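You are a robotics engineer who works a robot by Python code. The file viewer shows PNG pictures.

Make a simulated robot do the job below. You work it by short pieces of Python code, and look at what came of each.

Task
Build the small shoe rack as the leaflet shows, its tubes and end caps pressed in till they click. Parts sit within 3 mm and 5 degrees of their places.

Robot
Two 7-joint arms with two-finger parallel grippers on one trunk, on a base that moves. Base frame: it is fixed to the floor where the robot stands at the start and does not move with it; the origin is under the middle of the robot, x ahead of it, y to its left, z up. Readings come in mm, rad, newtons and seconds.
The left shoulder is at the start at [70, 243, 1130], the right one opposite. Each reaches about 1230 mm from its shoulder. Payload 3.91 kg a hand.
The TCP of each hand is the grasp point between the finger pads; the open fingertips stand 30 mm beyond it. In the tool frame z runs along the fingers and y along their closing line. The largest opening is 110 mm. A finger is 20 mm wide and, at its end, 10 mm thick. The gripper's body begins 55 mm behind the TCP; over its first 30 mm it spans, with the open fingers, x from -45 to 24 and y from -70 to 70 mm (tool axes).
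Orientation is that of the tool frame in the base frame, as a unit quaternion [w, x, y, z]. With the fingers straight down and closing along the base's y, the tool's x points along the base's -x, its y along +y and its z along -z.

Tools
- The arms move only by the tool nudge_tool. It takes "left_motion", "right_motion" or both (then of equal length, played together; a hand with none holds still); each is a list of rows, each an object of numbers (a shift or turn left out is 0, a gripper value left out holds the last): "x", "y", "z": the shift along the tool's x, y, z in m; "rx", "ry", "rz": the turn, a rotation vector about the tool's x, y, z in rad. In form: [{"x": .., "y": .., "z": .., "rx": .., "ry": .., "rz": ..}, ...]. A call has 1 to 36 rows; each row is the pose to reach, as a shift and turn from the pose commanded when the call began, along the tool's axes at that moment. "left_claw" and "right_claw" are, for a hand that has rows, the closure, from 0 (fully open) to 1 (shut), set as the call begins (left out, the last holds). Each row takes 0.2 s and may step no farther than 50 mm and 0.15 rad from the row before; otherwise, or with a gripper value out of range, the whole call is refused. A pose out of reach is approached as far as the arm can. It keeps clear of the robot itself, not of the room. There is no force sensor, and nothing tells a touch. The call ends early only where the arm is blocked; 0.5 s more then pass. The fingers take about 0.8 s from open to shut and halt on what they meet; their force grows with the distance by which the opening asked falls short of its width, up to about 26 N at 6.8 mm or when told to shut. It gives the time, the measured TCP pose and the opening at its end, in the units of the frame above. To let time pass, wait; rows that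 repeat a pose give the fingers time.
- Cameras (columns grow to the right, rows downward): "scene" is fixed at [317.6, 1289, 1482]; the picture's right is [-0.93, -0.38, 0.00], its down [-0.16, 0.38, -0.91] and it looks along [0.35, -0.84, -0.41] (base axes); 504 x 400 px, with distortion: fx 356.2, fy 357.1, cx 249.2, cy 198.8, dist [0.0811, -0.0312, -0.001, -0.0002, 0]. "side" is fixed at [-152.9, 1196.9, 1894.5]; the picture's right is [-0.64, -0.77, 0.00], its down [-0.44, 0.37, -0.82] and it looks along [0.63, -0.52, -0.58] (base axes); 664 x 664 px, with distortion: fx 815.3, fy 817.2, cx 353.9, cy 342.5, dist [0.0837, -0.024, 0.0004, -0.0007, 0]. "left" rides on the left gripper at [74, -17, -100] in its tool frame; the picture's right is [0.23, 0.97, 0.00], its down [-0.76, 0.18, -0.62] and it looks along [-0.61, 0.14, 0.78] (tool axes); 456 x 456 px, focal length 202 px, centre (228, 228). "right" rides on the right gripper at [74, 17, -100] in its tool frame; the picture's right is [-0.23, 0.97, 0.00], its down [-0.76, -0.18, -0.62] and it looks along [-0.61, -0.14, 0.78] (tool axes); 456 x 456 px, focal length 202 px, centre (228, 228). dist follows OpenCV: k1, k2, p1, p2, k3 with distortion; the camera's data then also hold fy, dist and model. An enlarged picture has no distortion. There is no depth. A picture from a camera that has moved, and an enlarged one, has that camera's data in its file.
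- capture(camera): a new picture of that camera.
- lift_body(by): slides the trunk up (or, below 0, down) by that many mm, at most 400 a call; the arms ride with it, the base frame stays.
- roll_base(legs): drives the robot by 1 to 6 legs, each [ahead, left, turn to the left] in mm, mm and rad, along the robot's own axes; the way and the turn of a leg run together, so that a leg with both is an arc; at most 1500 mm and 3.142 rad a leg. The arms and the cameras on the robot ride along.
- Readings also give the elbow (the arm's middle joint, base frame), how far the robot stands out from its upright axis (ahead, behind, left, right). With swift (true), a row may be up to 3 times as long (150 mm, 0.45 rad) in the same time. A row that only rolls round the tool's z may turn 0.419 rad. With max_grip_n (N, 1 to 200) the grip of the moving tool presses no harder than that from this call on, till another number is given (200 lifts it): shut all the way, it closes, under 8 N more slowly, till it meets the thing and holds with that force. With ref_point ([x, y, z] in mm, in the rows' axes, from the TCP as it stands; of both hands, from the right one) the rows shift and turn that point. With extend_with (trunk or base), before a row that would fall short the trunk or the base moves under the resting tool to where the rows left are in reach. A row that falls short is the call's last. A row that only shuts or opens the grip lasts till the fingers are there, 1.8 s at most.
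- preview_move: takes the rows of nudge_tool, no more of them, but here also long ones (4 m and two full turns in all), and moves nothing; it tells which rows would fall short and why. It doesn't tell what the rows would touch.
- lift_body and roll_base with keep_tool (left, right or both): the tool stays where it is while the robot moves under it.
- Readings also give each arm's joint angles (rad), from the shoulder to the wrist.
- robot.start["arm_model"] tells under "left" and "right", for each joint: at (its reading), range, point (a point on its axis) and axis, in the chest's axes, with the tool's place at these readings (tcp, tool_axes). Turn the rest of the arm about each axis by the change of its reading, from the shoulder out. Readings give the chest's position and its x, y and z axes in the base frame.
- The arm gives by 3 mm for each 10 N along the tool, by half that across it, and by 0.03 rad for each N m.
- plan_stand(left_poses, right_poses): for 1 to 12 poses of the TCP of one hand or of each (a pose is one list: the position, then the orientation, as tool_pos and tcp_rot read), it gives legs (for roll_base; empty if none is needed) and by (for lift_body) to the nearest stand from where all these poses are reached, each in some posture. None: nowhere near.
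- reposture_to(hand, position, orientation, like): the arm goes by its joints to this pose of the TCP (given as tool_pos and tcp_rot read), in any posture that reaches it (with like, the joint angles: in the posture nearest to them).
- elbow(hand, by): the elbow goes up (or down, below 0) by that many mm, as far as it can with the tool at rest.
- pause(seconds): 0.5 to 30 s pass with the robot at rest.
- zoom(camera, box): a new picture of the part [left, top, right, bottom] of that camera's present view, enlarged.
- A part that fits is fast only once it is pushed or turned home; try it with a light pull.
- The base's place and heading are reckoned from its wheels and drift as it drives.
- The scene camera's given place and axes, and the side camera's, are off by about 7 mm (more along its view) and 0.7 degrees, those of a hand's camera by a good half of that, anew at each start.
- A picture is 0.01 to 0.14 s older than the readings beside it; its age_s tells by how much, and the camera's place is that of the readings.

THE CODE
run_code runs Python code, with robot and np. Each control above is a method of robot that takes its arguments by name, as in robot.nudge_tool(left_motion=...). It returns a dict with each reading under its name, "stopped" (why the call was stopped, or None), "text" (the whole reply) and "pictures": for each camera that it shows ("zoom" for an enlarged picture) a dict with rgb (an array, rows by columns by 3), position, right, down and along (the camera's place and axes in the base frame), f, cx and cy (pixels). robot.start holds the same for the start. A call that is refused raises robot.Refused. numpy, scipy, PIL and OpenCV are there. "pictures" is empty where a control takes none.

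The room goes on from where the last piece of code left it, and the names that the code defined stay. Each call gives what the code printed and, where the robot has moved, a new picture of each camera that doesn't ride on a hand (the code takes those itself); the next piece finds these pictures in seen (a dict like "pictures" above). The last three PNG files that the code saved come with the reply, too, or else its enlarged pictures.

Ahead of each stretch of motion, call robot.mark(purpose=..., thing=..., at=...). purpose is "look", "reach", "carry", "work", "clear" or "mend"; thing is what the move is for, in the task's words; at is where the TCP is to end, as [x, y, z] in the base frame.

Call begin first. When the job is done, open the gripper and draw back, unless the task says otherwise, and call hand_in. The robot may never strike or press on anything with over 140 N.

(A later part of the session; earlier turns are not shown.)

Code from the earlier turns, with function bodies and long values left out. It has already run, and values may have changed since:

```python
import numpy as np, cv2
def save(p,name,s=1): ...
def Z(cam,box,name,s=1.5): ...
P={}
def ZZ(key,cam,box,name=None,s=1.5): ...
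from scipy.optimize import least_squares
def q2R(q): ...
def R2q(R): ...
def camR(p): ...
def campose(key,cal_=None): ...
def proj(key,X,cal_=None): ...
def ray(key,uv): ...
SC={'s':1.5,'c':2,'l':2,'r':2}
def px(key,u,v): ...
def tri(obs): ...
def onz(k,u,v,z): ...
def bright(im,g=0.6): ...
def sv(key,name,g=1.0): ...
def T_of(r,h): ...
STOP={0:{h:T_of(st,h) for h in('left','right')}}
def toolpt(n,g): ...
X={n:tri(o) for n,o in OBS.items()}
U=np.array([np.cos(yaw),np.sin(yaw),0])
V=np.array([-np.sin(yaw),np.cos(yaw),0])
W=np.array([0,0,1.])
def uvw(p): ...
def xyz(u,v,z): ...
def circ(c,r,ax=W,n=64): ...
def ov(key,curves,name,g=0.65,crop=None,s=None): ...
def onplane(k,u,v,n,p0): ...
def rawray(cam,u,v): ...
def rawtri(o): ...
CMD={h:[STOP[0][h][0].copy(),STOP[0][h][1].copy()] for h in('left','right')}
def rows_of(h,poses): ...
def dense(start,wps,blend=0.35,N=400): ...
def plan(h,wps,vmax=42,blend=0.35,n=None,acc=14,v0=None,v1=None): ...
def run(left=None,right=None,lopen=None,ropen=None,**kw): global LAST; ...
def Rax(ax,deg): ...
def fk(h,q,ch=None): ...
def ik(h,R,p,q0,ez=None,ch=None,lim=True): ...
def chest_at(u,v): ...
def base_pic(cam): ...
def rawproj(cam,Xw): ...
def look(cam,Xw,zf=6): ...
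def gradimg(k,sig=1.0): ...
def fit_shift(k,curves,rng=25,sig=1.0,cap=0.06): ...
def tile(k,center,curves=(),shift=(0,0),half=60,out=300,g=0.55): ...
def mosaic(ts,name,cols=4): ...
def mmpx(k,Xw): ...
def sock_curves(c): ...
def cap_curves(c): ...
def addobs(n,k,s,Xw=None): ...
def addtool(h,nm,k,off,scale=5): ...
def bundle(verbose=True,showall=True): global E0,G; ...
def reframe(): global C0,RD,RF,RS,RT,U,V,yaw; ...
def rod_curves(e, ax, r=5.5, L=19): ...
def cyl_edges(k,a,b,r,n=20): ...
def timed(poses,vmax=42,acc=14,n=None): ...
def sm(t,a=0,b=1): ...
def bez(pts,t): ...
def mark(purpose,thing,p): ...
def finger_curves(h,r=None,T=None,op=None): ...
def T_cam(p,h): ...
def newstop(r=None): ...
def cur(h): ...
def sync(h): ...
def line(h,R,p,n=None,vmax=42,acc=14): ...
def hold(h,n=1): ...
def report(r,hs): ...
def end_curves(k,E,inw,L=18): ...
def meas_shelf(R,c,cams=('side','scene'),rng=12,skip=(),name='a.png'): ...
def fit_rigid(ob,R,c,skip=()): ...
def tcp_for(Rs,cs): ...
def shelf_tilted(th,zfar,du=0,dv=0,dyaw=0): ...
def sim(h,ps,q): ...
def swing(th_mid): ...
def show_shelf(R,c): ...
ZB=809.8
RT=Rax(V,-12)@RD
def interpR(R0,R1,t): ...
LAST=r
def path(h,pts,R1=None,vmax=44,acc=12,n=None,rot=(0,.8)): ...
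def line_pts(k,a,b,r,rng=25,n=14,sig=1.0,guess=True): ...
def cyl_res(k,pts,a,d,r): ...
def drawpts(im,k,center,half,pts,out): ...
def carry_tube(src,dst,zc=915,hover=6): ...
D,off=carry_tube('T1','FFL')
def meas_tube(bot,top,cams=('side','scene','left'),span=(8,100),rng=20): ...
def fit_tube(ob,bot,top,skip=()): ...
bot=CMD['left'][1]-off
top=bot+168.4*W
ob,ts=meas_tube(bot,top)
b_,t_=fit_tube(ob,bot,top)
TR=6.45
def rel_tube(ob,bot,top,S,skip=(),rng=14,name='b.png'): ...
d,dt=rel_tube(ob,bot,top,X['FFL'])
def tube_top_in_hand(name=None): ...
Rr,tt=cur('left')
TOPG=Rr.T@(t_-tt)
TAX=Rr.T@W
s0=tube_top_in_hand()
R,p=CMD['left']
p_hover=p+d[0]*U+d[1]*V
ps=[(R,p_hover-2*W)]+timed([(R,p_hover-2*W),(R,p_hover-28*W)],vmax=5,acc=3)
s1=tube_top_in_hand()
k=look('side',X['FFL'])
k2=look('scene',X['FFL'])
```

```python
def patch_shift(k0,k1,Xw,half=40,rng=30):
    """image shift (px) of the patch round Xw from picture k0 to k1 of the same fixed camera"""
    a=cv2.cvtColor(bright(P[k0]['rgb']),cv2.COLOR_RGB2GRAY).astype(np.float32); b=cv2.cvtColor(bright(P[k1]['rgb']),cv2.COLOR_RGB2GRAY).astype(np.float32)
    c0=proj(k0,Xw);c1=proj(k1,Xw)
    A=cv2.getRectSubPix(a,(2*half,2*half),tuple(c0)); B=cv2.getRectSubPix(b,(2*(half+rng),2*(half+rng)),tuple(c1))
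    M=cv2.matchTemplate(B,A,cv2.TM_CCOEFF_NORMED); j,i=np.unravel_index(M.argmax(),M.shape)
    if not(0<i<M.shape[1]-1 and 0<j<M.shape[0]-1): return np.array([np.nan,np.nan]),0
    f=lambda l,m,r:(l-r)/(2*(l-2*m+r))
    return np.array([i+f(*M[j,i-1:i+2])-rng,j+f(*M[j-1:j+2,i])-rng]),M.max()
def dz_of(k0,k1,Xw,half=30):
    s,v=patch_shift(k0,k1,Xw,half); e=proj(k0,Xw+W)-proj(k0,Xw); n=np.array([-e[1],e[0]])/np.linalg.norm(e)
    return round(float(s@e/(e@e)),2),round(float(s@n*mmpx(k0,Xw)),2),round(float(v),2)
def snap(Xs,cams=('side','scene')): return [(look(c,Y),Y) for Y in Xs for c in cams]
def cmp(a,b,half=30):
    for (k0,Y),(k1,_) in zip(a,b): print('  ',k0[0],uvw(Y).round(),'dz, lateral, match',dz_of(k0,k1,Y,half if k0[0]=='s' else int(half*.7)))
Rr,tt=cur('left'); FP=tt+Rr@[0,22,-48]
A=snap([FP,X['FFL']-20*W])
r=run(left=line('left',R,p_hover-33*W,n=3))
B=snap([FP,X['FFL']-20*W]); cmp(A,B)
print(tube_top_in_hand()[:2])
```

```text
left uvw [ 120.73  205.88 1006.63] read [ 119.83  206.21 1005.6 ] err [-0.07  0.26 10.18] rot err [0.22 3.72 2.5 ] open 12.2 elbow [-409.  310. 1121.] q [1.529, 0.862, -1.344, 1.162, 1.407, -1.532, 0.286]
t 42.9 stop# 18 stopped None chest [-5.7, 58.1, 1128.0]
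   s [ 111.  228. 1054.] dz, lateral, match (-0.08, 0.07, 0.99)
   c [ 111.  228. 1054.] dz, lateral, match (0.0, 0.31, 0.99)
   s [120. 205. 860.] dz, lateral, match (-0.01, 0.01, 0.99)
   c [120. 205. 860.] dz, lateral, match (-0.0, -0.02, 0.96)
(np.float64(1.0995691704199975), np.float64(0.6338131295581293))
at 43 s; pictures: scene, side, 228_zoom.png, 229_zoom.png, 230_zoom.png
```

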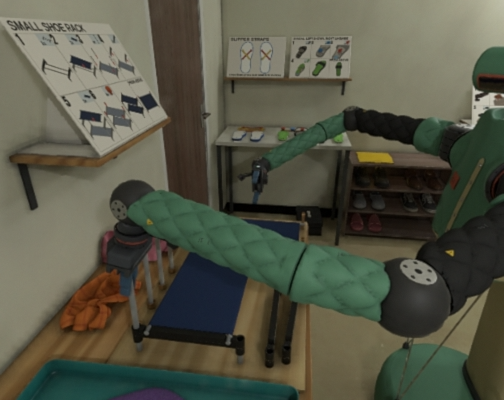

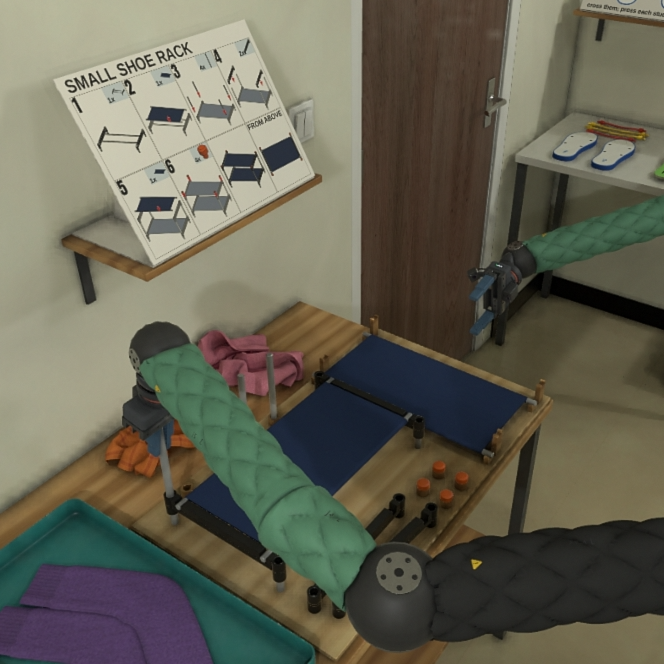

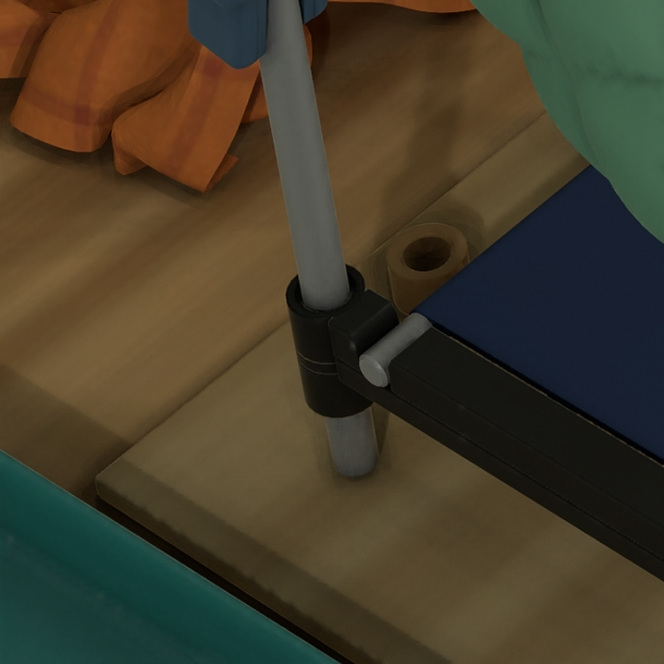

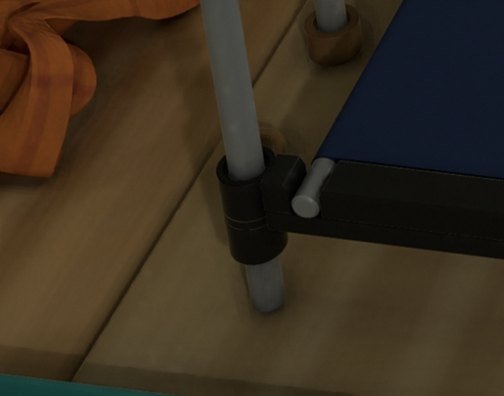

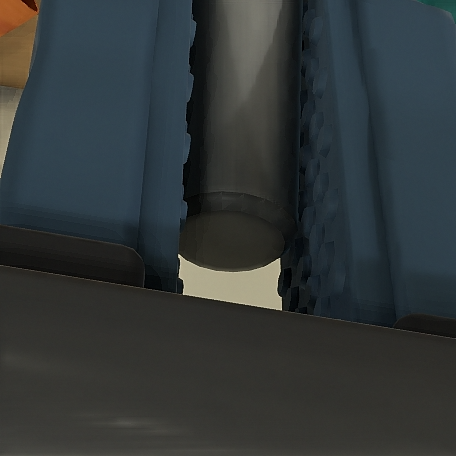

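```python
r=run(left=line('left',R,p_hover-20.5*W,n=3))
B=snap([FP,X['FFL']-20*W]); cmp(A,B)
o=tube_top_in_hand(); print(o[:2])
mosaic([tile(k,Y,half=30/mmpx(k,Y),out=250) for k,Y in A[2:]+B[2:]],'a.png')
```

```text
left uvw [ 122.41  206.03 1007.45] read [ 120.87  206.26 1005.8 ] err [ 1.6   0.41 -1.5 ] rot err [-0.76  3.32  1.6 ] open 12.2 elbow [-411.  308. 1121.] q [1.531, 0.862, -1.34, 1.166, 1.405, -1.538, 0.286]
t 43.7 stop# 19 stopped None chest [-3.0, 59.4, 1127.4]
   s [ 111.  228. 1054.] dz, lateral, match (0.65, -1.21, 0.99)
   c [ 111.  228. 1054.] dz, lateral, match (0.28, -1.06, 0.99)
   s [120. 205. 860.] dz, lateral, match (0.73, -0.29, 0.95)
   c [120. 205. 860.] dz, lateral, match (0.49, -0.59, 0.91)
(np.float64(1.0837910189053719), np.float64(0.6264829799316852))
at 44 s; pictures: scene, side, a.png
```

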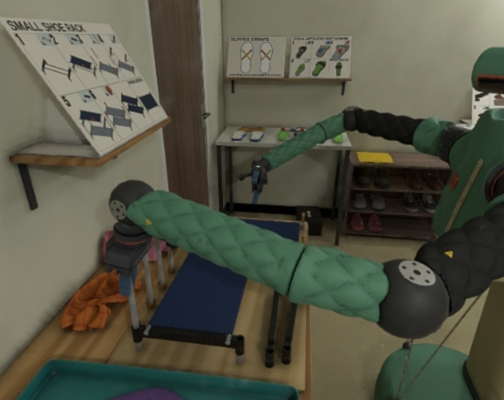

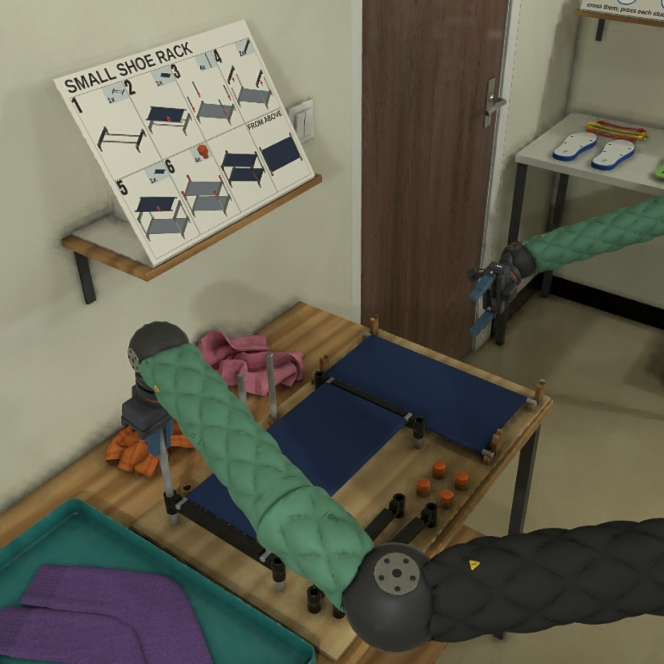

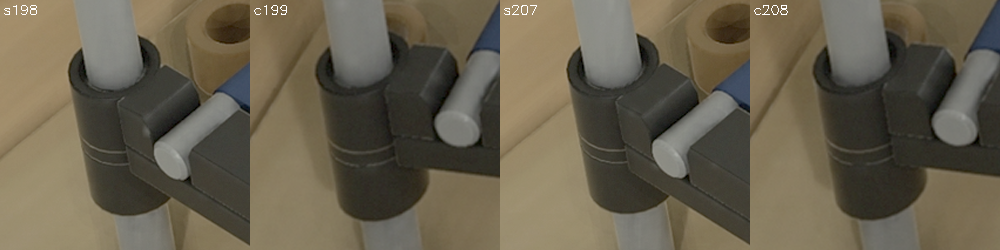

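```python
b0=b_.copy(); ts=[]
for k in('s189','c190','l191'):
    # front half of the tube's lower rim
    R_,t0=campose(k); w=t0-b0; w[2]=0; w/=np.linalg.norm(w)
    c=circ(b0,5.45); c=c[(c-b0)@w>1.5]; o=np.argsort(np.cross(w,c-b0)[:,2]); c=c[o]
    s,v=fit_shift(k,[c],rng=5); e=proj(k,b0+W)-proj(k,b0)
    cs=[circ(X['FFL']-.3*W,11)]; s2,v2=fit_shift(k,cs,rng=5); e2=proj(k,X['FFL']+W)-proj(k,X['FFL'])
    print(k,'gap',b0[2]+s@e/(e@e)-X['FFL'][2]-s2@e2/(e2@e2),v)
    ts.append(tile(k,b0,[c],s,half=14/mmpx(k,b0),out=330))
mosaic(ts,'a.png')
Rr,tt=STOP[16]['left']; Y=tt+Rr@[0,16,22]
for k0,k1 in(('s189','s196'),('c190','c197')):
    a=P[k0]['rgb']; sc=P[k1]['f']/P[k0]['f']
    P[k0+'x']=dict(P[k0],rgb=cv2.resize(a,None,fx=sc,fy=sc,interpolation=cv2.INTER_CUBIC),f=P[k0]['f']*sc,cx=P[k0]['cx']*sc,cy=P[k0]['cy']*sc)
    s,v=patch_shift(k0+'x',k1,Y,half=24 if k0[0]=='s' else 16,rng=90); e=(proj(k1,Y)-proj(k1,Y-24*W))/24; print(k0,s@e/(e@e),v,s)
```

```text
s189 gap 5.417228222229831 0.999998504929489
c190 gap 5.455893109183155 0.9999996961570677
l191 gap 2.177357908891918 0.9999902863110504
s189 nan 0 [nan nan]
c190 3.0881474209561457 0.81049234 [-3.48 -6.67]
at 44 s; pictures: a.png
```

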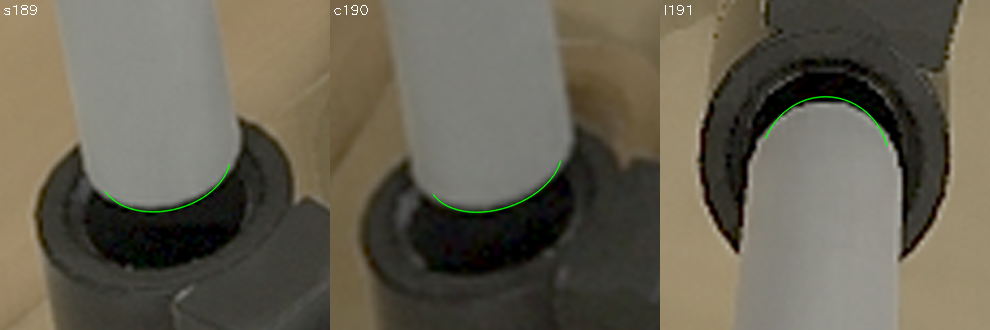

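```python
def release(h,op,dz=0):
    R,p=CMD[h]; return run(**{h:[(R,p+dz*W)]*2,h[0]+'open':op})
def goto_tube(n,zc=1085):
    R,p=CMD['left']; g=X[n]-25*W; g=g-0.4*V
    up=p+55*W; a=p.copy();a[2]=zc+25; b=g-RT[:,2]*150
    D=[(R,p+(up-p)*t) for t in np.linspace(0,1,8)[:-1]]+[(RT,bez([up,a,b,g-RT[:,2]*130,g-RT[:,2]*40],t)) for t in np.linspace(0,1,100)]+[(RT,g)]
    return timed(D,vmax=42,acc=10),g
mark('clear','tube 1',CMD['left'][1]+55*W)
r=release('left',36,-2.5)
ps,g=goto_tube('T4'); print([uvw(p).round() for R,p in ps])
S=sim('left',ps,LAST['left_joint angles']); print(S[-1][0],S[-1][2])
mark('reach','tube 2',g)
r=run(left=ps)
def tube_y(n):
    R,t=cur('left'); k=look('left',X[n]-45*W,zf=3); a=X[n]-8*W; b=X[n]-70*W
    es,v=line_pts(k,a,b,TR,rng=20); pts=np.vstack(es)
    s=least_squares(lambda x:cyl_res(k,pts,a+x[0]*V+x[1]*U,W,TR),[0,0],loss='soft_l1',f_scale=.15)
    c=X[n]-25*W+s.x[0]*V+s.x[1]*U; print('tube in tool frame',(c-t)@R,v)
    return c-t,drawpts(tile(k,X[n]-30*W,finger_curves('left',T=cur('left')),half=170,out=400),k,X[n]-30*W,170,pts,400)
o,im=tube_y('T4')
def meas_top(Y,cams=('side','scene'),rng=10):
    ob=[];ts=[]
    for cam in cams:
        k=look(cam,Y); cv=[circ(Y,5.4)]+cyl_edges(k,Y-2*W,Y-14*W,TR); s,v=fit_shift(k,cv,rng=rng,cap=.04); ob.append((k,*((proj(k,Y)+s)*SC[k[0]]))); ts.append(tile(k,Y,cv,s,half=14/mmpx(k,Y),out=400))
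    return tri(ob),ts
Y,ts=meas_top(X['FFL']+150.4*W); print('top of tube 1',uvw(Y))
mosaic([im]+ts,'a.png')
```

```text
left uvw [ 122.39  206.21 1006.43] read [ 121.5   205.89 1007.1 ] err [ 1.59  0.59 -0.02] rot err [2.01 0.86 1.58] open 35.9 elbow [-409.  313. 1119.] q [1.529, 0.866, -1.339, 1.171, 1.401, -1.534, 0.29]
t 44.9 stop# 20 stopped None chest [-3.4, 59.2, 1127.8]
[array([ 121.,  206., 1012.]), array([ 121.,  206., 1026.]), array([ 121.,  206., 1049.]), array([ 121.,  193., 1076.]), array([ 121.,  155., 1087.]), array([ 121.,  115., 1092.]), array([ 122.,   75., 1093.]), array([ 122.,   35., 1092.]), array([ 124.,   -5., 1088.]), array([ 126.,  -44., 1079.]), array([ 129.,  -78., 1061.]), array([ 137.,  -95., 1027.]), array([143., -97., 995.]), array([148., -97., 972.]), array([151., -97., 958.]), array([152., -97., 953.])]
[ 1.48  0.54 -1.39  1.18  1.33 -1.5   0.63] [-310.59  166.65 1096.39]
left uvw [153.45 -97.04 954.68] read [151.8  -98.66 954.1 ] err [ 1.18 -0.21  1.46] rot err [ 2.5  -0.76  1.3 ] open 35.9 elbow [-314.  182. 1102.] q [1.51, 0.559, -1.407, 1.23, 1.342, -1.504, 0.66]
t 48.9 stop# 21 stopped None chest [-1.5, 58.8, 1123.9]
tube in tool frame [1.06 2.17 1.28] 0.9542418346446622
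top of tube 1 [ 121.16  204.47 1031.42]
at 49 s; pictures: scene, side, a.png
```

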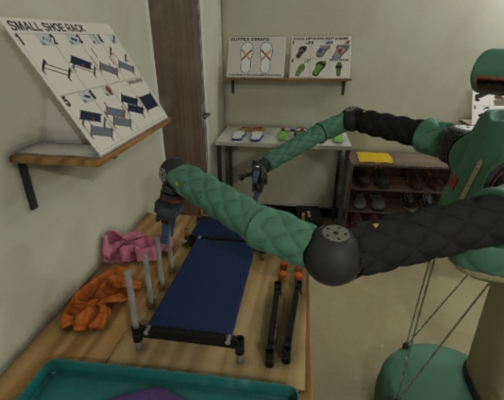

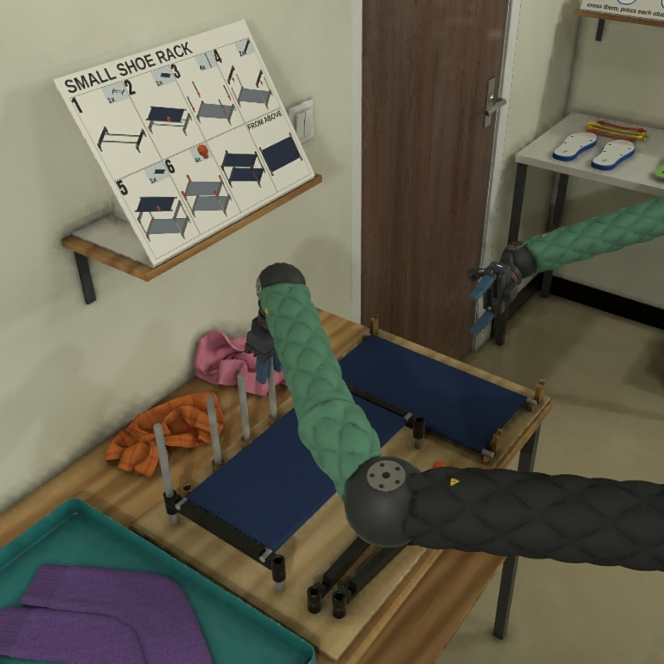

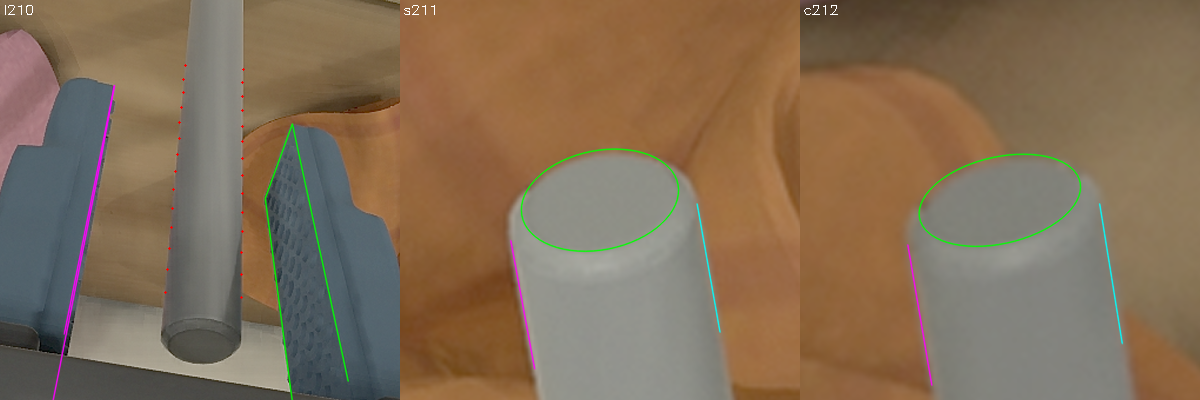

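```python
Y2,ts=meas_top(X['T2']); print('top of a loose tube',uvw(Y2),'rise',Y[2]-Y2[2])
def grab_and_carry(src,dst,o,label):
    R,p=CMD['left']; q=p+(o@V)*0.9*V
    run(left=[(R,q)]*2,lopen=0) if abs(o@V)>0.6 else run(left=hold('left'),lopen=0)
    if LAST['left_opening']>13: run(left=hold('left',2))
    assert 11<LAST['left_opening']<13
    D,off=carry_tube(src,dst)
    mark('carry',label,D[-1][1])
    run(left=timed(D,vmax=34,acc=8))
    bot=CMD['left'][1]-off; return bot,bot+168.4*W
bot,top=grab_and_carry('T4','FFR',o,'tube 2')
ob,ts=meas_tube(bot,top); mosaic(ts,'a.png',3)
d,dt=rel_tube(ob,bot,top,X['FFR'])
```

```text
top of a loose tube [152.17  62.9  978.88] rise 52.54151997560814
left uvw [153.13 -95.1  954.39] read [152.32 -94.97 953.6 ] err [ 0.85 -0.22  1.17] rot err [1.12 1.07 0.76] open 12.3 elbow [-318.  181. 1099.] q [1.51, 0.562, -1.405, 1.232, 1.342, -1.506, 0.656]
t 49.5 stop# 22 stopped None chest [-1.6, 58.9, 1123.9]
left uvw [ 120.69 -202.89 1029.22] read [ 119.45 -203.21 1029.9 ] err [ 1.37  0.13 -0.17] rot err [ 4.03  1.27 -1.41] open 12.0 elbow [-295.  135. 1139.] q [1.588, 0.469, -1.4, 1.3, 1.375, -1.599, 0.813]
t 52.1 stop# 23 stopped None chest [-0.5, 57.2, 1123.6]
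s215 12 14 0.77
c216 13 12 0.93
l217 14 14 0.93
s215 n [0.78 0.63] need -1.04 top -0.28 sock [ 118.48 -203.55  879.97] 0.45
c216 n [0.94 0.33] need 4.83 top 4.26 sock [ 123.16 -199.27  879.97] 0.74
l217 n [-0.17  0.99] need -0.38 top 0.03 sock [ 119.07 -203.12  879.97] 0.71
shift bottom [ 2.85 -0.83] res [ 2.73 -2.42 -0.93] shift top [ 2.59 -0.26]
at 52 s; pictures: scene, side, a.png, b.png
```

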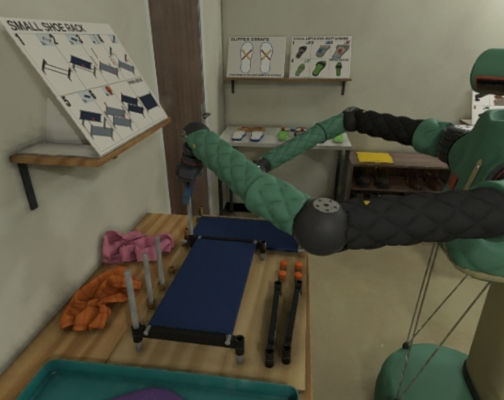

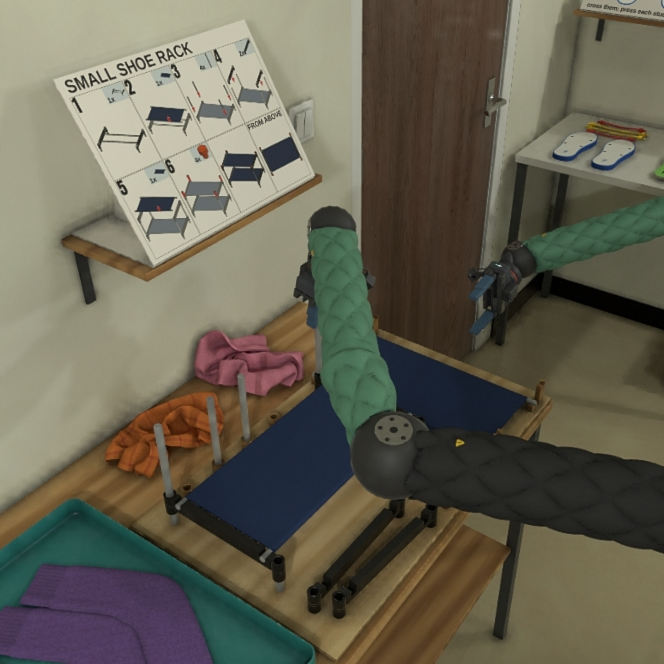

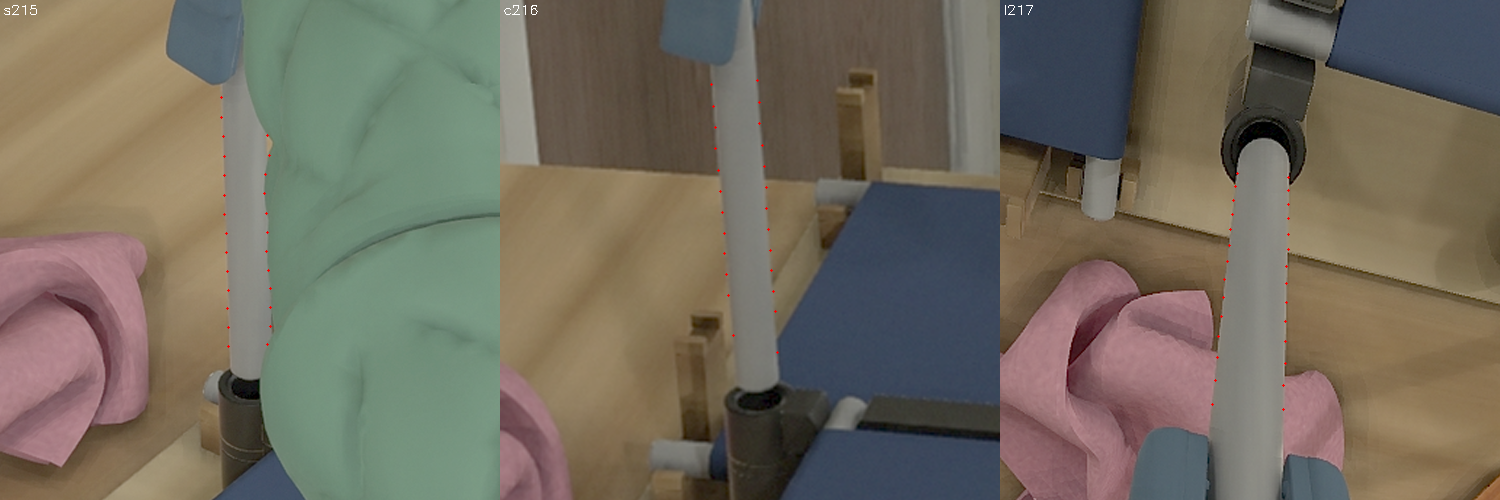

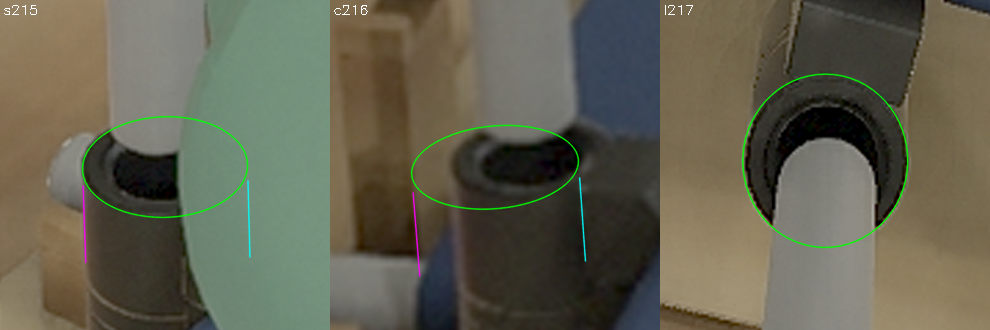

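```python
d,dt=rel_tube(ob,bot,top,X['FFR'],rng=2)
```

```text
s215 n [0.78 0.63] need -1.04 top -0.28 sock [ 118.48 -203.55  879.97] 0.45
c216 n [0.94 0.33] need 0.25 top -0.32 sock [ 118.79 -200.64  879.97] 0.62
l217 n [-0.17  0.99] need -0.75 top -0.34 sock [ 119.06 -203.5   879.97] 0.69
shift bottom [ 0.1  -0.93] res [ 0.53 -0.47 -0.18] shift top [-0.15 -0.36]
at 52 s; pictures: b.png
```

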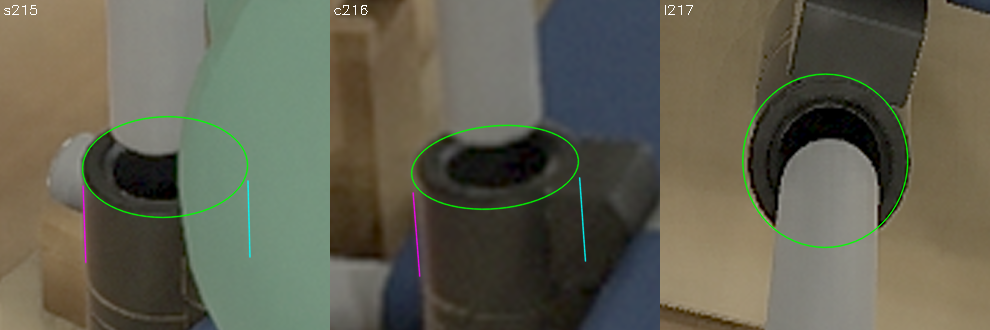

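```python
def press_tube(dst,d,label):
    R,p=CMD['left']; ph=p+d[0]*U+d[1]*V; z0=(cur('left')[1][2]+LAST['left_tool_pos'][2])/2
    mark('work',label+' (press into its socket)',ph-24*W)
    run(left=[(R,ph-2*W)]+timed([(R,ph-2*W),(R,ph-33*W)],vmax=5,acc=3))
    z1=(cur('left')[1][2]+LAST['left_tool_pos'][2])/2; print('went down',z0-z1,'slip',tube_top_in_hand()[:2])
    Rr,tt=cur('left'); FP=tt+Rr@[0,22,-48]; A=snap([FP,X[dst]-20*W])
    if z0-z1<22: print('NOT HOME'); B=A
    else:
        run(left=line('left',R,ph-20*W,n=3)); B=snap([FP,X[dst]-20*W]); cmp(A,B)
    mosaic([tile(k,Y,half=30/mmpx(k,Y),out=250) for k,Y in A[2:]+B[2:]],'a.png')
print(tube_top_in_hand()[:2])
press_tube('FFR',[0.1,-0.5],'tube 2')
```

```text
(np.float64(1.2819143520084344), np.float64(0.58677799145252))
left uvw [ 120.81 -202.99 1007.33] read [ 119.88 -203.53 1006.8 ] err [ 1.38  0.53 10.93] rot err [ 0.93 -0.47  0.26] open 12.0 elbow [-294.  134. 1125.] q [1.559, 0.471, -1.4, 1.304, 1.358, -1.578, 0.815]
t 54.0 stop# 24 stopped None chest [-4.6, 58.0, 1123.1]
went down 22.495715582785806 slip (np.float64(1.3019748225809575), np.float64(0.5857400567661166))
left uvw [ 119.68 -203.01 1010.03] read [ 120.12 -204.21 1009.3 ] err [0.26 0.51 0.63] rot err [-5.1  -1.54 -2.42] open 12.0 elbow [-294.  138. 1126.] q [1.56, 0.476, -1.393, 1.312, 1.358, -1.581, 0.819]
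t 55.1 stop# 25 stopped None chest [-1.1, 58.5, 1122.1]
   s [ 111. -181. 1054.] dz, lateral, match (2.31, -1.07, 0.93)
   c [ 111. -181. 1054.] dz, lateral, match (1.97, -0.04, 0.97)
   s [ 119. -205.  860.] dz, lateral, match (2.08, -1.87, 0.93)
   c [ 119. -205.  860.] dz, lateral, match (2.04, 0.09, 0.95)
at 55 s; pictures: scene, side, a.png
```

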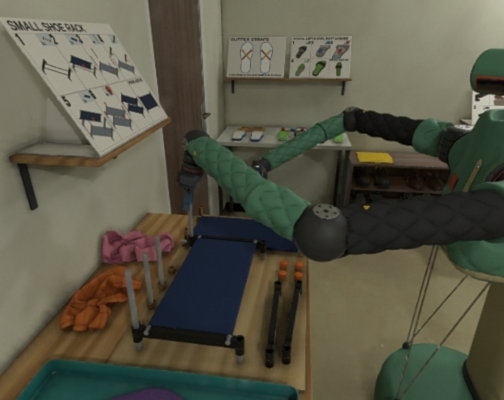

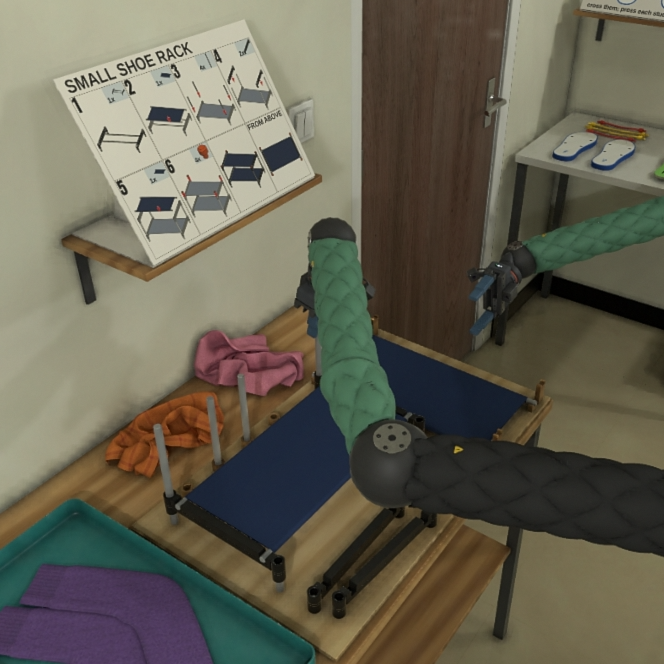

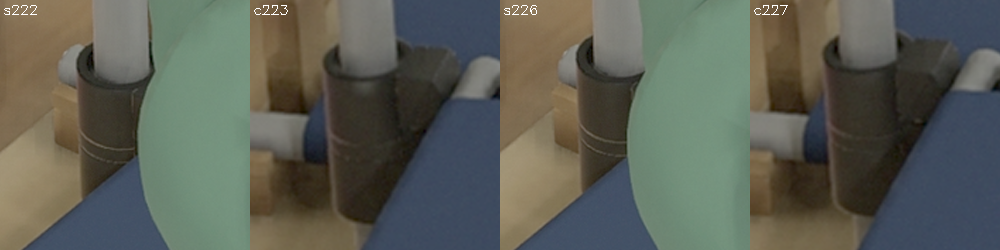

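```python
def letgo(label,dz=-3,op=36):
    R,p=CMD['left']; mark('clear',label,p+55*W)
    run(left=[(R,p+dz*W)]); run(left=hold('left'),lopen=op)
letgo('tube 2')
ps,g=goto_tube('T3'); print([uvw(p).round() for R,p in ps])
mark('reach','tube 3',g)
r=run(left=ps)
o,im=tube_y('T3')
Y,ts=meas_top(X['FFR']+151.4*W,rng=6); print('top of tube 2',uvw(Y))
mosaic([im]+ts,'a.png')
```

```text
left uvw [ 120.99 -203.46 1008.52] read [ 119.79 -203.09 1005.4 ] err [1.57 0.05 2.12] rot err [0.68 0.68 0.65] open 12.0 elbow [-292.  140. 1125.] q [1.559, 0.473, -1.396, 1.309, 1.356, -1.583, 0.817]
t 55.6 stop# 26 stopped None chest [-1.1, 58.4, 1122.2]
left uvw [ 120.36 -203.49 1008.17] read [ 119.98 -203.14 1005.9 ] err [0.94 0.03 1.77] rot err [ 1.83  2.51 -0.92] open 35.9 elbow [-292.  137. 1126.] q [1.56, 0.471, -1.396, 1.307, 1.356, -1.585, 0.817]
t 56.4 stop# 27 stopped None chest [-1.3, 58.3, 1122.3]
[array([ 119., -204., 1012.]), array([ 119., -204., 1027.]), array([ 119., -204., 1051.]), array([ 120., -190., 1080.]), array([ 120., -151., 1091.]), array([ 121., -109., 1093.]), array([ 123.,  -69., 1087.]), array([ 128.,  -33., 1067.]), array([ 136.,  -18., 1031.]), array([143., -17., 997.]), array([148., -17., 973.]), array([151., -17., 959.]), array([152., -17., 953.])]
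left uvw [153.41 -16.02 955.83] read [152.11 -17.14 954.4 ] err [1.34 0.8  2.6 ] rot err [1.15 1.76 0.  ] open 35.9 elbow [-339.  217. 1098.] q [1.489, 0.644, -1.377, 1.225, 1.34, -1.501, 0.565]
t 59.4 stop# 28 stopped None chest [-2.5, 58.4, 1128.4]
tube in tool frame [1.93 0.98 2.25] 0.9915136168134628
top of tube 2 [ 118.52 -201.37 1035.21]
at 59 s; pictures: scene, side, a.png
```

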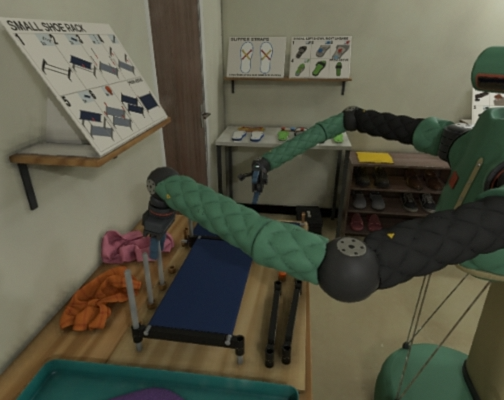

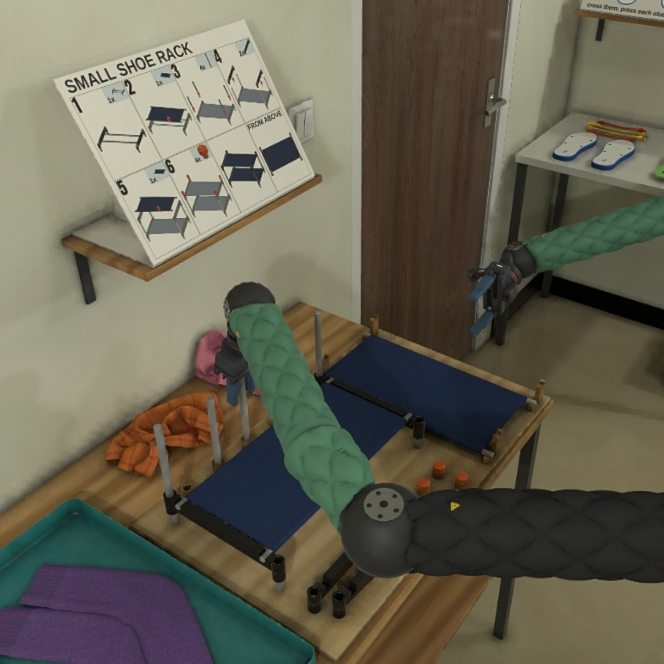

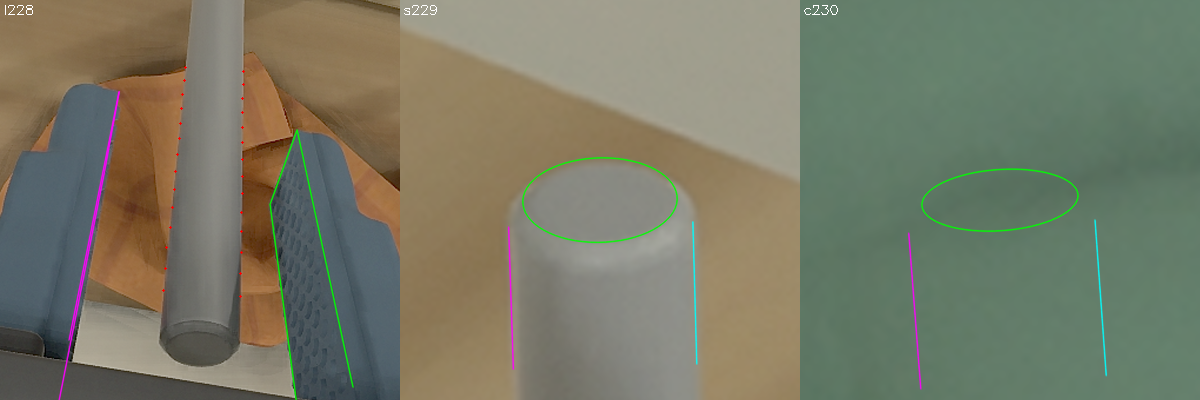

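```python
def top_h(n,cam='side',h=151.4):
    Y=X[n]+h*W; k=look(cam,Y); cv=[circ(Y,5.4)]+cyl_edges(k,Y-2*W,Y-14*W,TR); s,v=fit_shift(k,cv,rng=8,cap=.04)
    k2=look(cam,X[n]); cv2_=[circ(X[n]-.3*W,11)]; s2,v2=fit_shift(k2,cv2_,rng=4)
    e=proj(k,Y+W)-proj(k,Y); e2=proj(k2,X[n]+W)-proj(k2,X[n])
    print(n,cam,'height over socket',round(h+s@e/(e@e)-s2@e2/(e2@e2),2),round(v,2),round(v2,2))
    return [tile(k,Y,cv,s,half=14/mmpx(k,Y),out=200),tile(k2,X[n],cv2_,s2,half=20/mmpx(k2,X[n]),out=200)]
top_h('FFL');top_h('FFR')
bot,top=grab_and_carry('T3','FNR',o,'tube 3')
ob,ts=meas_tube(bot,top); mosaic(ts,'a.png',3)
d,dt=rel_tube(ob,bot,top,X['FNR'],rng=5)
```

```text
FFL side height over socket 151.72 0.9 0.73
FFR side height over socket 152.1 0.85 0.7
left uvw [151.9  -16.14 954.44] read [151.72 -16.22 953.7 ] err [-0.16 -0.19  1.21] rot err [ 3.33  4.16 -0.06] open 12.2 elbow [-338.  221. 1100.] q [1.487, 0.644, -1.377, 1.223, 1.34, -1.501, 0.564]
t 60.4 stop# 29 stopped None chest [-2.6, 58.3, 1128.4]
left uvw [-117.45 -203.7  1031.73] read [-118.92 -203.12 1029.2 ] err [2.07 0.42 2.29] rot err [2.65 4.1  0.28] open 12.2 elbow [-360.  251. 1127.] q [1.566, 0.716, -1.361, 1.96, 1.438, -1.693, 1.22]
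t 64.3 stop# 30 stopped None chest [-3.7, 57.3, 1119.9]
s235 3 1 0.14
c236 14 14 0.92
l237 14 14 0.99
s235 n [0.87 0.5 ] need 2.43 top 2.49 sock [-119.51 -208.85  880.01] 0.25
c236 n [0.99 0.11] need -2.25 top -2.41 sock [-121.48 -201.51  880.01] 0.68
l237 n [-0.18  0.98] need 0.06 top 0.46 sock [-119.28 -203.54  880.01] 0.81
shift bottom [-0.27  0.91] res [-2.21  2.09  0.89] shift top [-0.45  1.29]
at 64 s; pictures: scene, side, a.png, b.png
```

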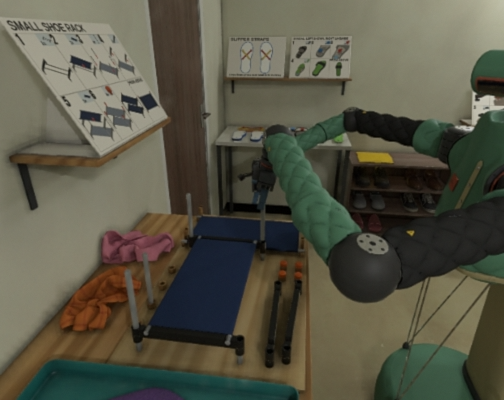

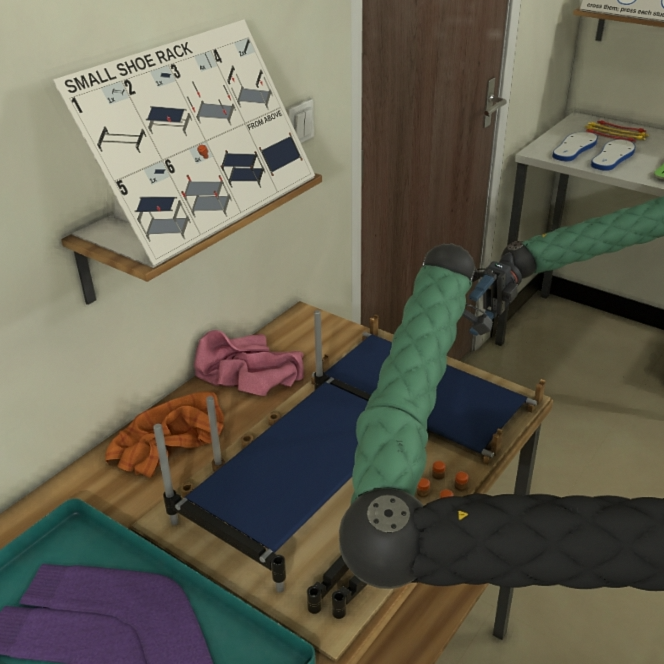

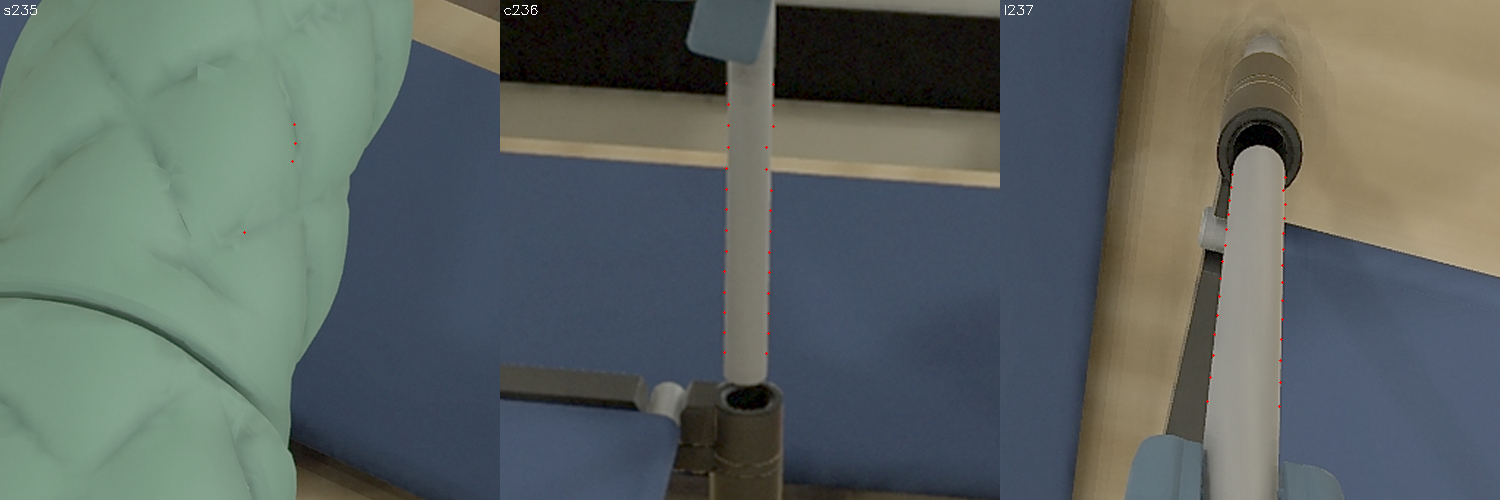

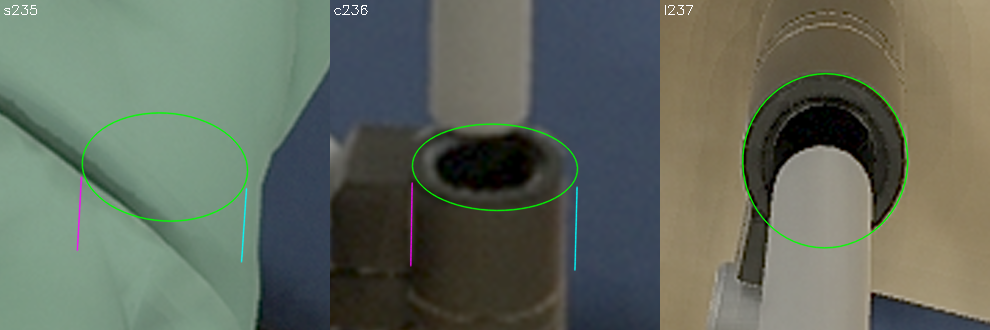

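```python
print(tube_top_in_hand()[:2])
press_tube('FNR',[-1.7,-0.25],'tube 3')
```

```text
(np.float64(2.057054394743039), np.float64(0.5872081237823369))
left uvw [-120.64 -204.05 1007.33] read [-122.15 -204.47 1006.5 ] err [ 0.58  0.32 10.88] rot err [ 2.25  1.96 -0.1 ] open 12.2 elbow [-363.  253. 1111.] q [1.532, 0.719, -1.372, 1.97, 1.405, -1.67, 1.225]
t 66.3 stop# 31 stopped None chest [-4.4, 57.0, 1120.2]
went down 23.553769507410152 slip (np.float64(2.2076720421760103), np.float64(0.5956595142480055))
left uvw [-120.66 -204.51 1012.  ] read [-120.57 -204.35 1009.9 ] err [ 0.56 -0.15  2.55] rot err [-3.48 10.95 -0.26] open 12.2 elbow [-362.  252. 1113.] q [1.536, 0.717, -1.365, 1.969, 1.417, -1.676, 1.225]
t 67.4 stop# 32 stopped None chest [-3.3, 58.7, 1118.9]
   s [-131. -182. 1054.] dz, lateral, match (3.62, -2.74, 0.98)
   c [-131. -182. 1054.] dz, lateral, match (3.9, -1.11, 0.98)
   s [-120. -205.  860.] dz, lateral, match (3.07, -3.01, 1.0)
   c [-120. -205.  860.] dz, lateral, match (4.39, 0.37, 0.9)
at 67 s; pictures: scene, side, a.png
```

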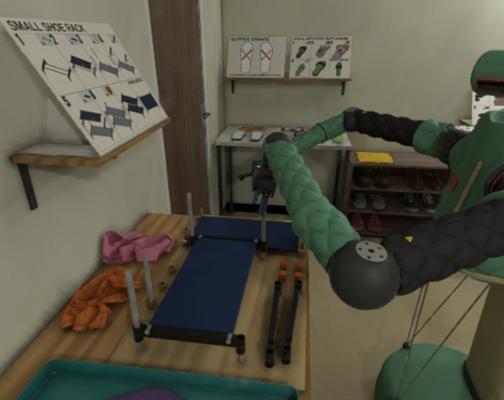

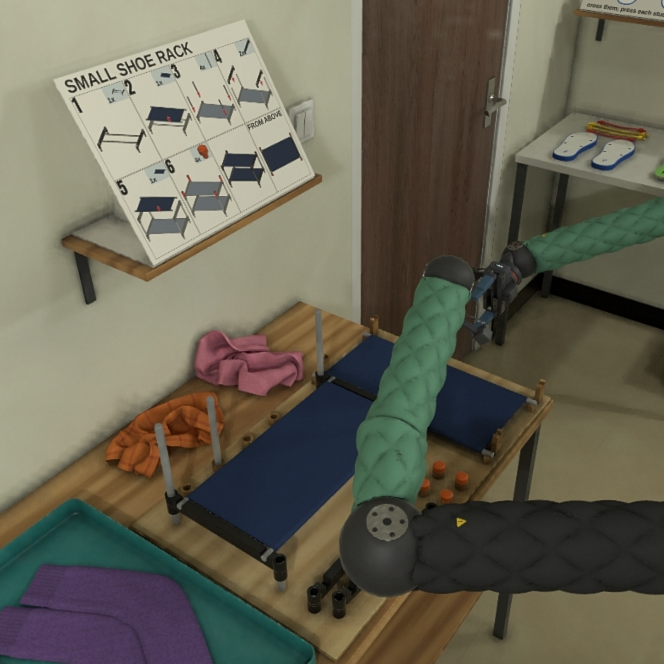

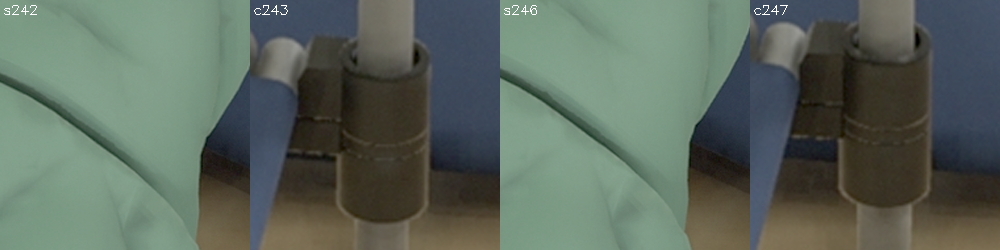

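```python
letgo('tube 3',dz=-4.5)
ps,g=goto_tube('T2'); print([uvw(p).round() for R,p in ps])
mark('reach','tube 4',g)
r=run(left=ps)
o,im=tube_y('T2')
def meas_sock(n,cams=('side','scene'),rng=14,Y=None):
    Y=X[n] if Y is None else Y; out=[];ts=[]
    for cam in cams:
        k=look(cam,Y); cv=sock_curves(Y); s,v=fit_shift(k,cv,rng=rng); Sk=onz(k,*((proj(k,Y)+s)*SC[k[0]]),Y[2]); print(n,k,uvw(Sk),round(v,2)); out.append((k,*((proj(k,Y)+s)*SC[k[0]])))
        ts.append(tile(k,Y,cv,s,half=22/mmpx(k,Y),out=200))
    return out,ts
ob1,t1=meas_sock('FNL'); ts=t1+top_h('FNR')+top_h('FFL')+top_h('FFR')
mosaic(ts,'a.png')
```

```text
left uvw [-120.39 -205.65 1005.81] read [-120.67 -205.15 1005.9 ] err [ 0.83 -1.28  0.87] rot err [ 1.82  4.19 -0.27] open 12.2 elbow [-360.  251. 1112.] q [1.532, 0.717, -1.368, 1.972, 1.407, -1.676, 1.229]
t 67.9 stop# 33 stopped None chest [-3.3, 58.5, 1119.0]
left uvw [-120.86 -203.98 1007.7 ] read [-120.43 -205.42 1005.9 ] err [0.36 0.38 2.76] rot err [ 1.39  4.25 -1.02] open 36.2 elbow [-358.  254. 1112.] q [1.532, 0.717, -1.368, 1.972, 1.408, -1.676, 1.227]
t 68.9 stop# 34 stopped None chest [-3.4, 58.6, 1119.0]
[array([-121., -204., 1010.]), array([-121., -204., 1026.]), array([-121., -204., 1051.]), array([-109., -191., 1076.]), array([ -83., -162., 1086.]), array([ -55., -131., 1091.]), array([ -27., -101., 1093.]), array([   1.,  -71., 1093.]), array([  29.,  -40., 1091.]), array([  57.,  -10., 1087.]), array([  86.,   19., 1078.]), array([ 113.,   45., 1062.]), array([ 133.,   61., 1031.]), array([142.,  63., 998.]), array([147.,  63., 974.]), array([151.,  63., 959.]), array([152.,  63., 953.])]
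left uvw [153.82  64.13 955.16] read [151.98  63.46 953.5 ] err [2.03 1.48 1.9 ] rot err [ 2.99 -1.46 -0.09] open 36.2 elbow [-361.  251. 1094.] q [1.491, 0.716, -1.363, 1.19, 1.358, -1.496, 0.459]
t 72.7 stop# 35 stopped None chest [-2.8, 60.5, 1120.5]
tube in tool frame [2.34 0.97 1.45] 0.9898380059452911
FNL s249 [-120.71  204.29  880.1 ] 0.82
FNL c250 [-120.8   203.64  880.1 ] 0.79
FNR side height over socket 151.75 0.82 0.58
FFL side height over socket 151.53 0.92 0.67
FFR side height over socket 152.02 0.85 0.67
at 73 s; pictures: scene, side, a.png
```

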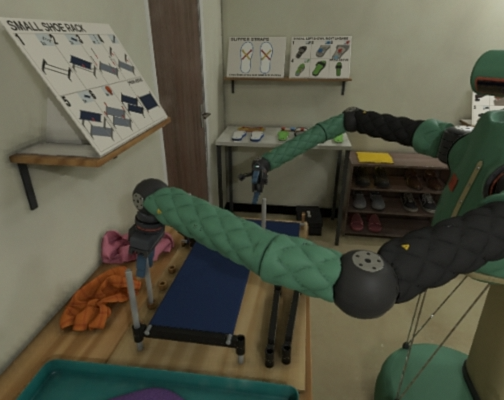

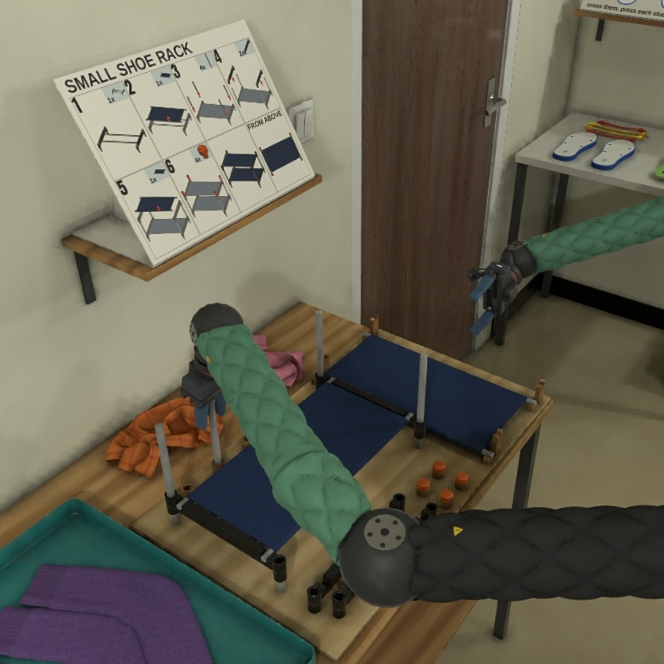

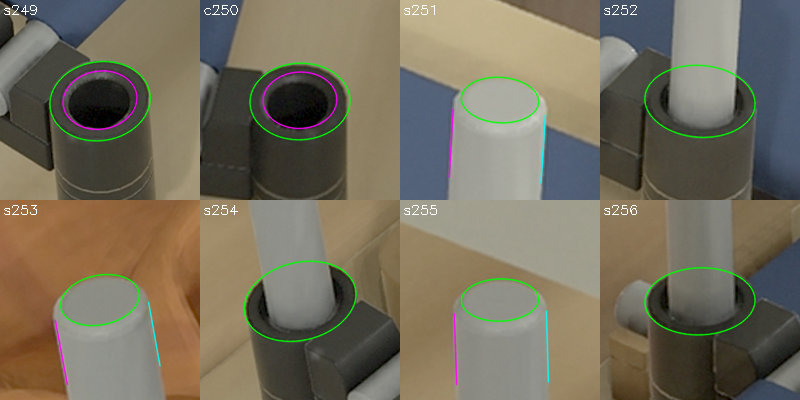

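```python
X0={n:X[n].copy() for n in X}
X['FNL']=X['FNL']-1.3*U-0.5*V
bot,top=grab_and_carry('T2','FNL',o,'tube 4')
ob,ts=meas_tube(bot,top); mosaic(ts,'a.png',3)
d,dt=rel_tube(ob,bot,top,X['FNL'],rng=5)
```

```text
left uvw [153.86  64.12 953.69] read [152.67  64.52 952.8 ] err [2.07 0.6  0.44] rot err [ 3.68  0.43 -0.26] open 12.3 elbow [-361.  251. 1094.] q [1.491, 0.716, -1.363, 1.189, 1.358, -1.496, 0.457]
t 73.7 stop# 36 stopped None chest [-2.7, 60.5, 1120.5]
left uvw [-119.82  201.95 1030.5 ] read [-120.53  202.07 1030.  ] err [ 0.79 -2.29  0.94] rot err [ 0.79  2.01 -1.21] open 12.3 elbow [-597.  433. 1118.] q [1.503, 1.279, -1.293, 1.845, 1.492, -1.597, 0.552]
t 78.0 stop# 37 stopped None chest [-5.8, 60.3, 1120.0]
s257 14 14 1.0
c258 14 14 0.87
l259 14 14 0.95
s257 n [0.72 0.69] need 1.38 top 1.49 sock [-120.74  204.49  880.1 ] 0.77
c258 n [0.98 0.19] need 0.14 top -0.13 sock [-120.06  203.45  880.1 ] 0.67
l259 n [-0.2   0.98] need 2.07 top 2.13 sock [-121.9   203.96  880.1 ] 0.81
shift bottom [-0.2   2.11] res [-0.07  0.06  0.04] shift top [-0.37  2.22]
at 78 s; pictures: scene, side, a.png, b.png
```

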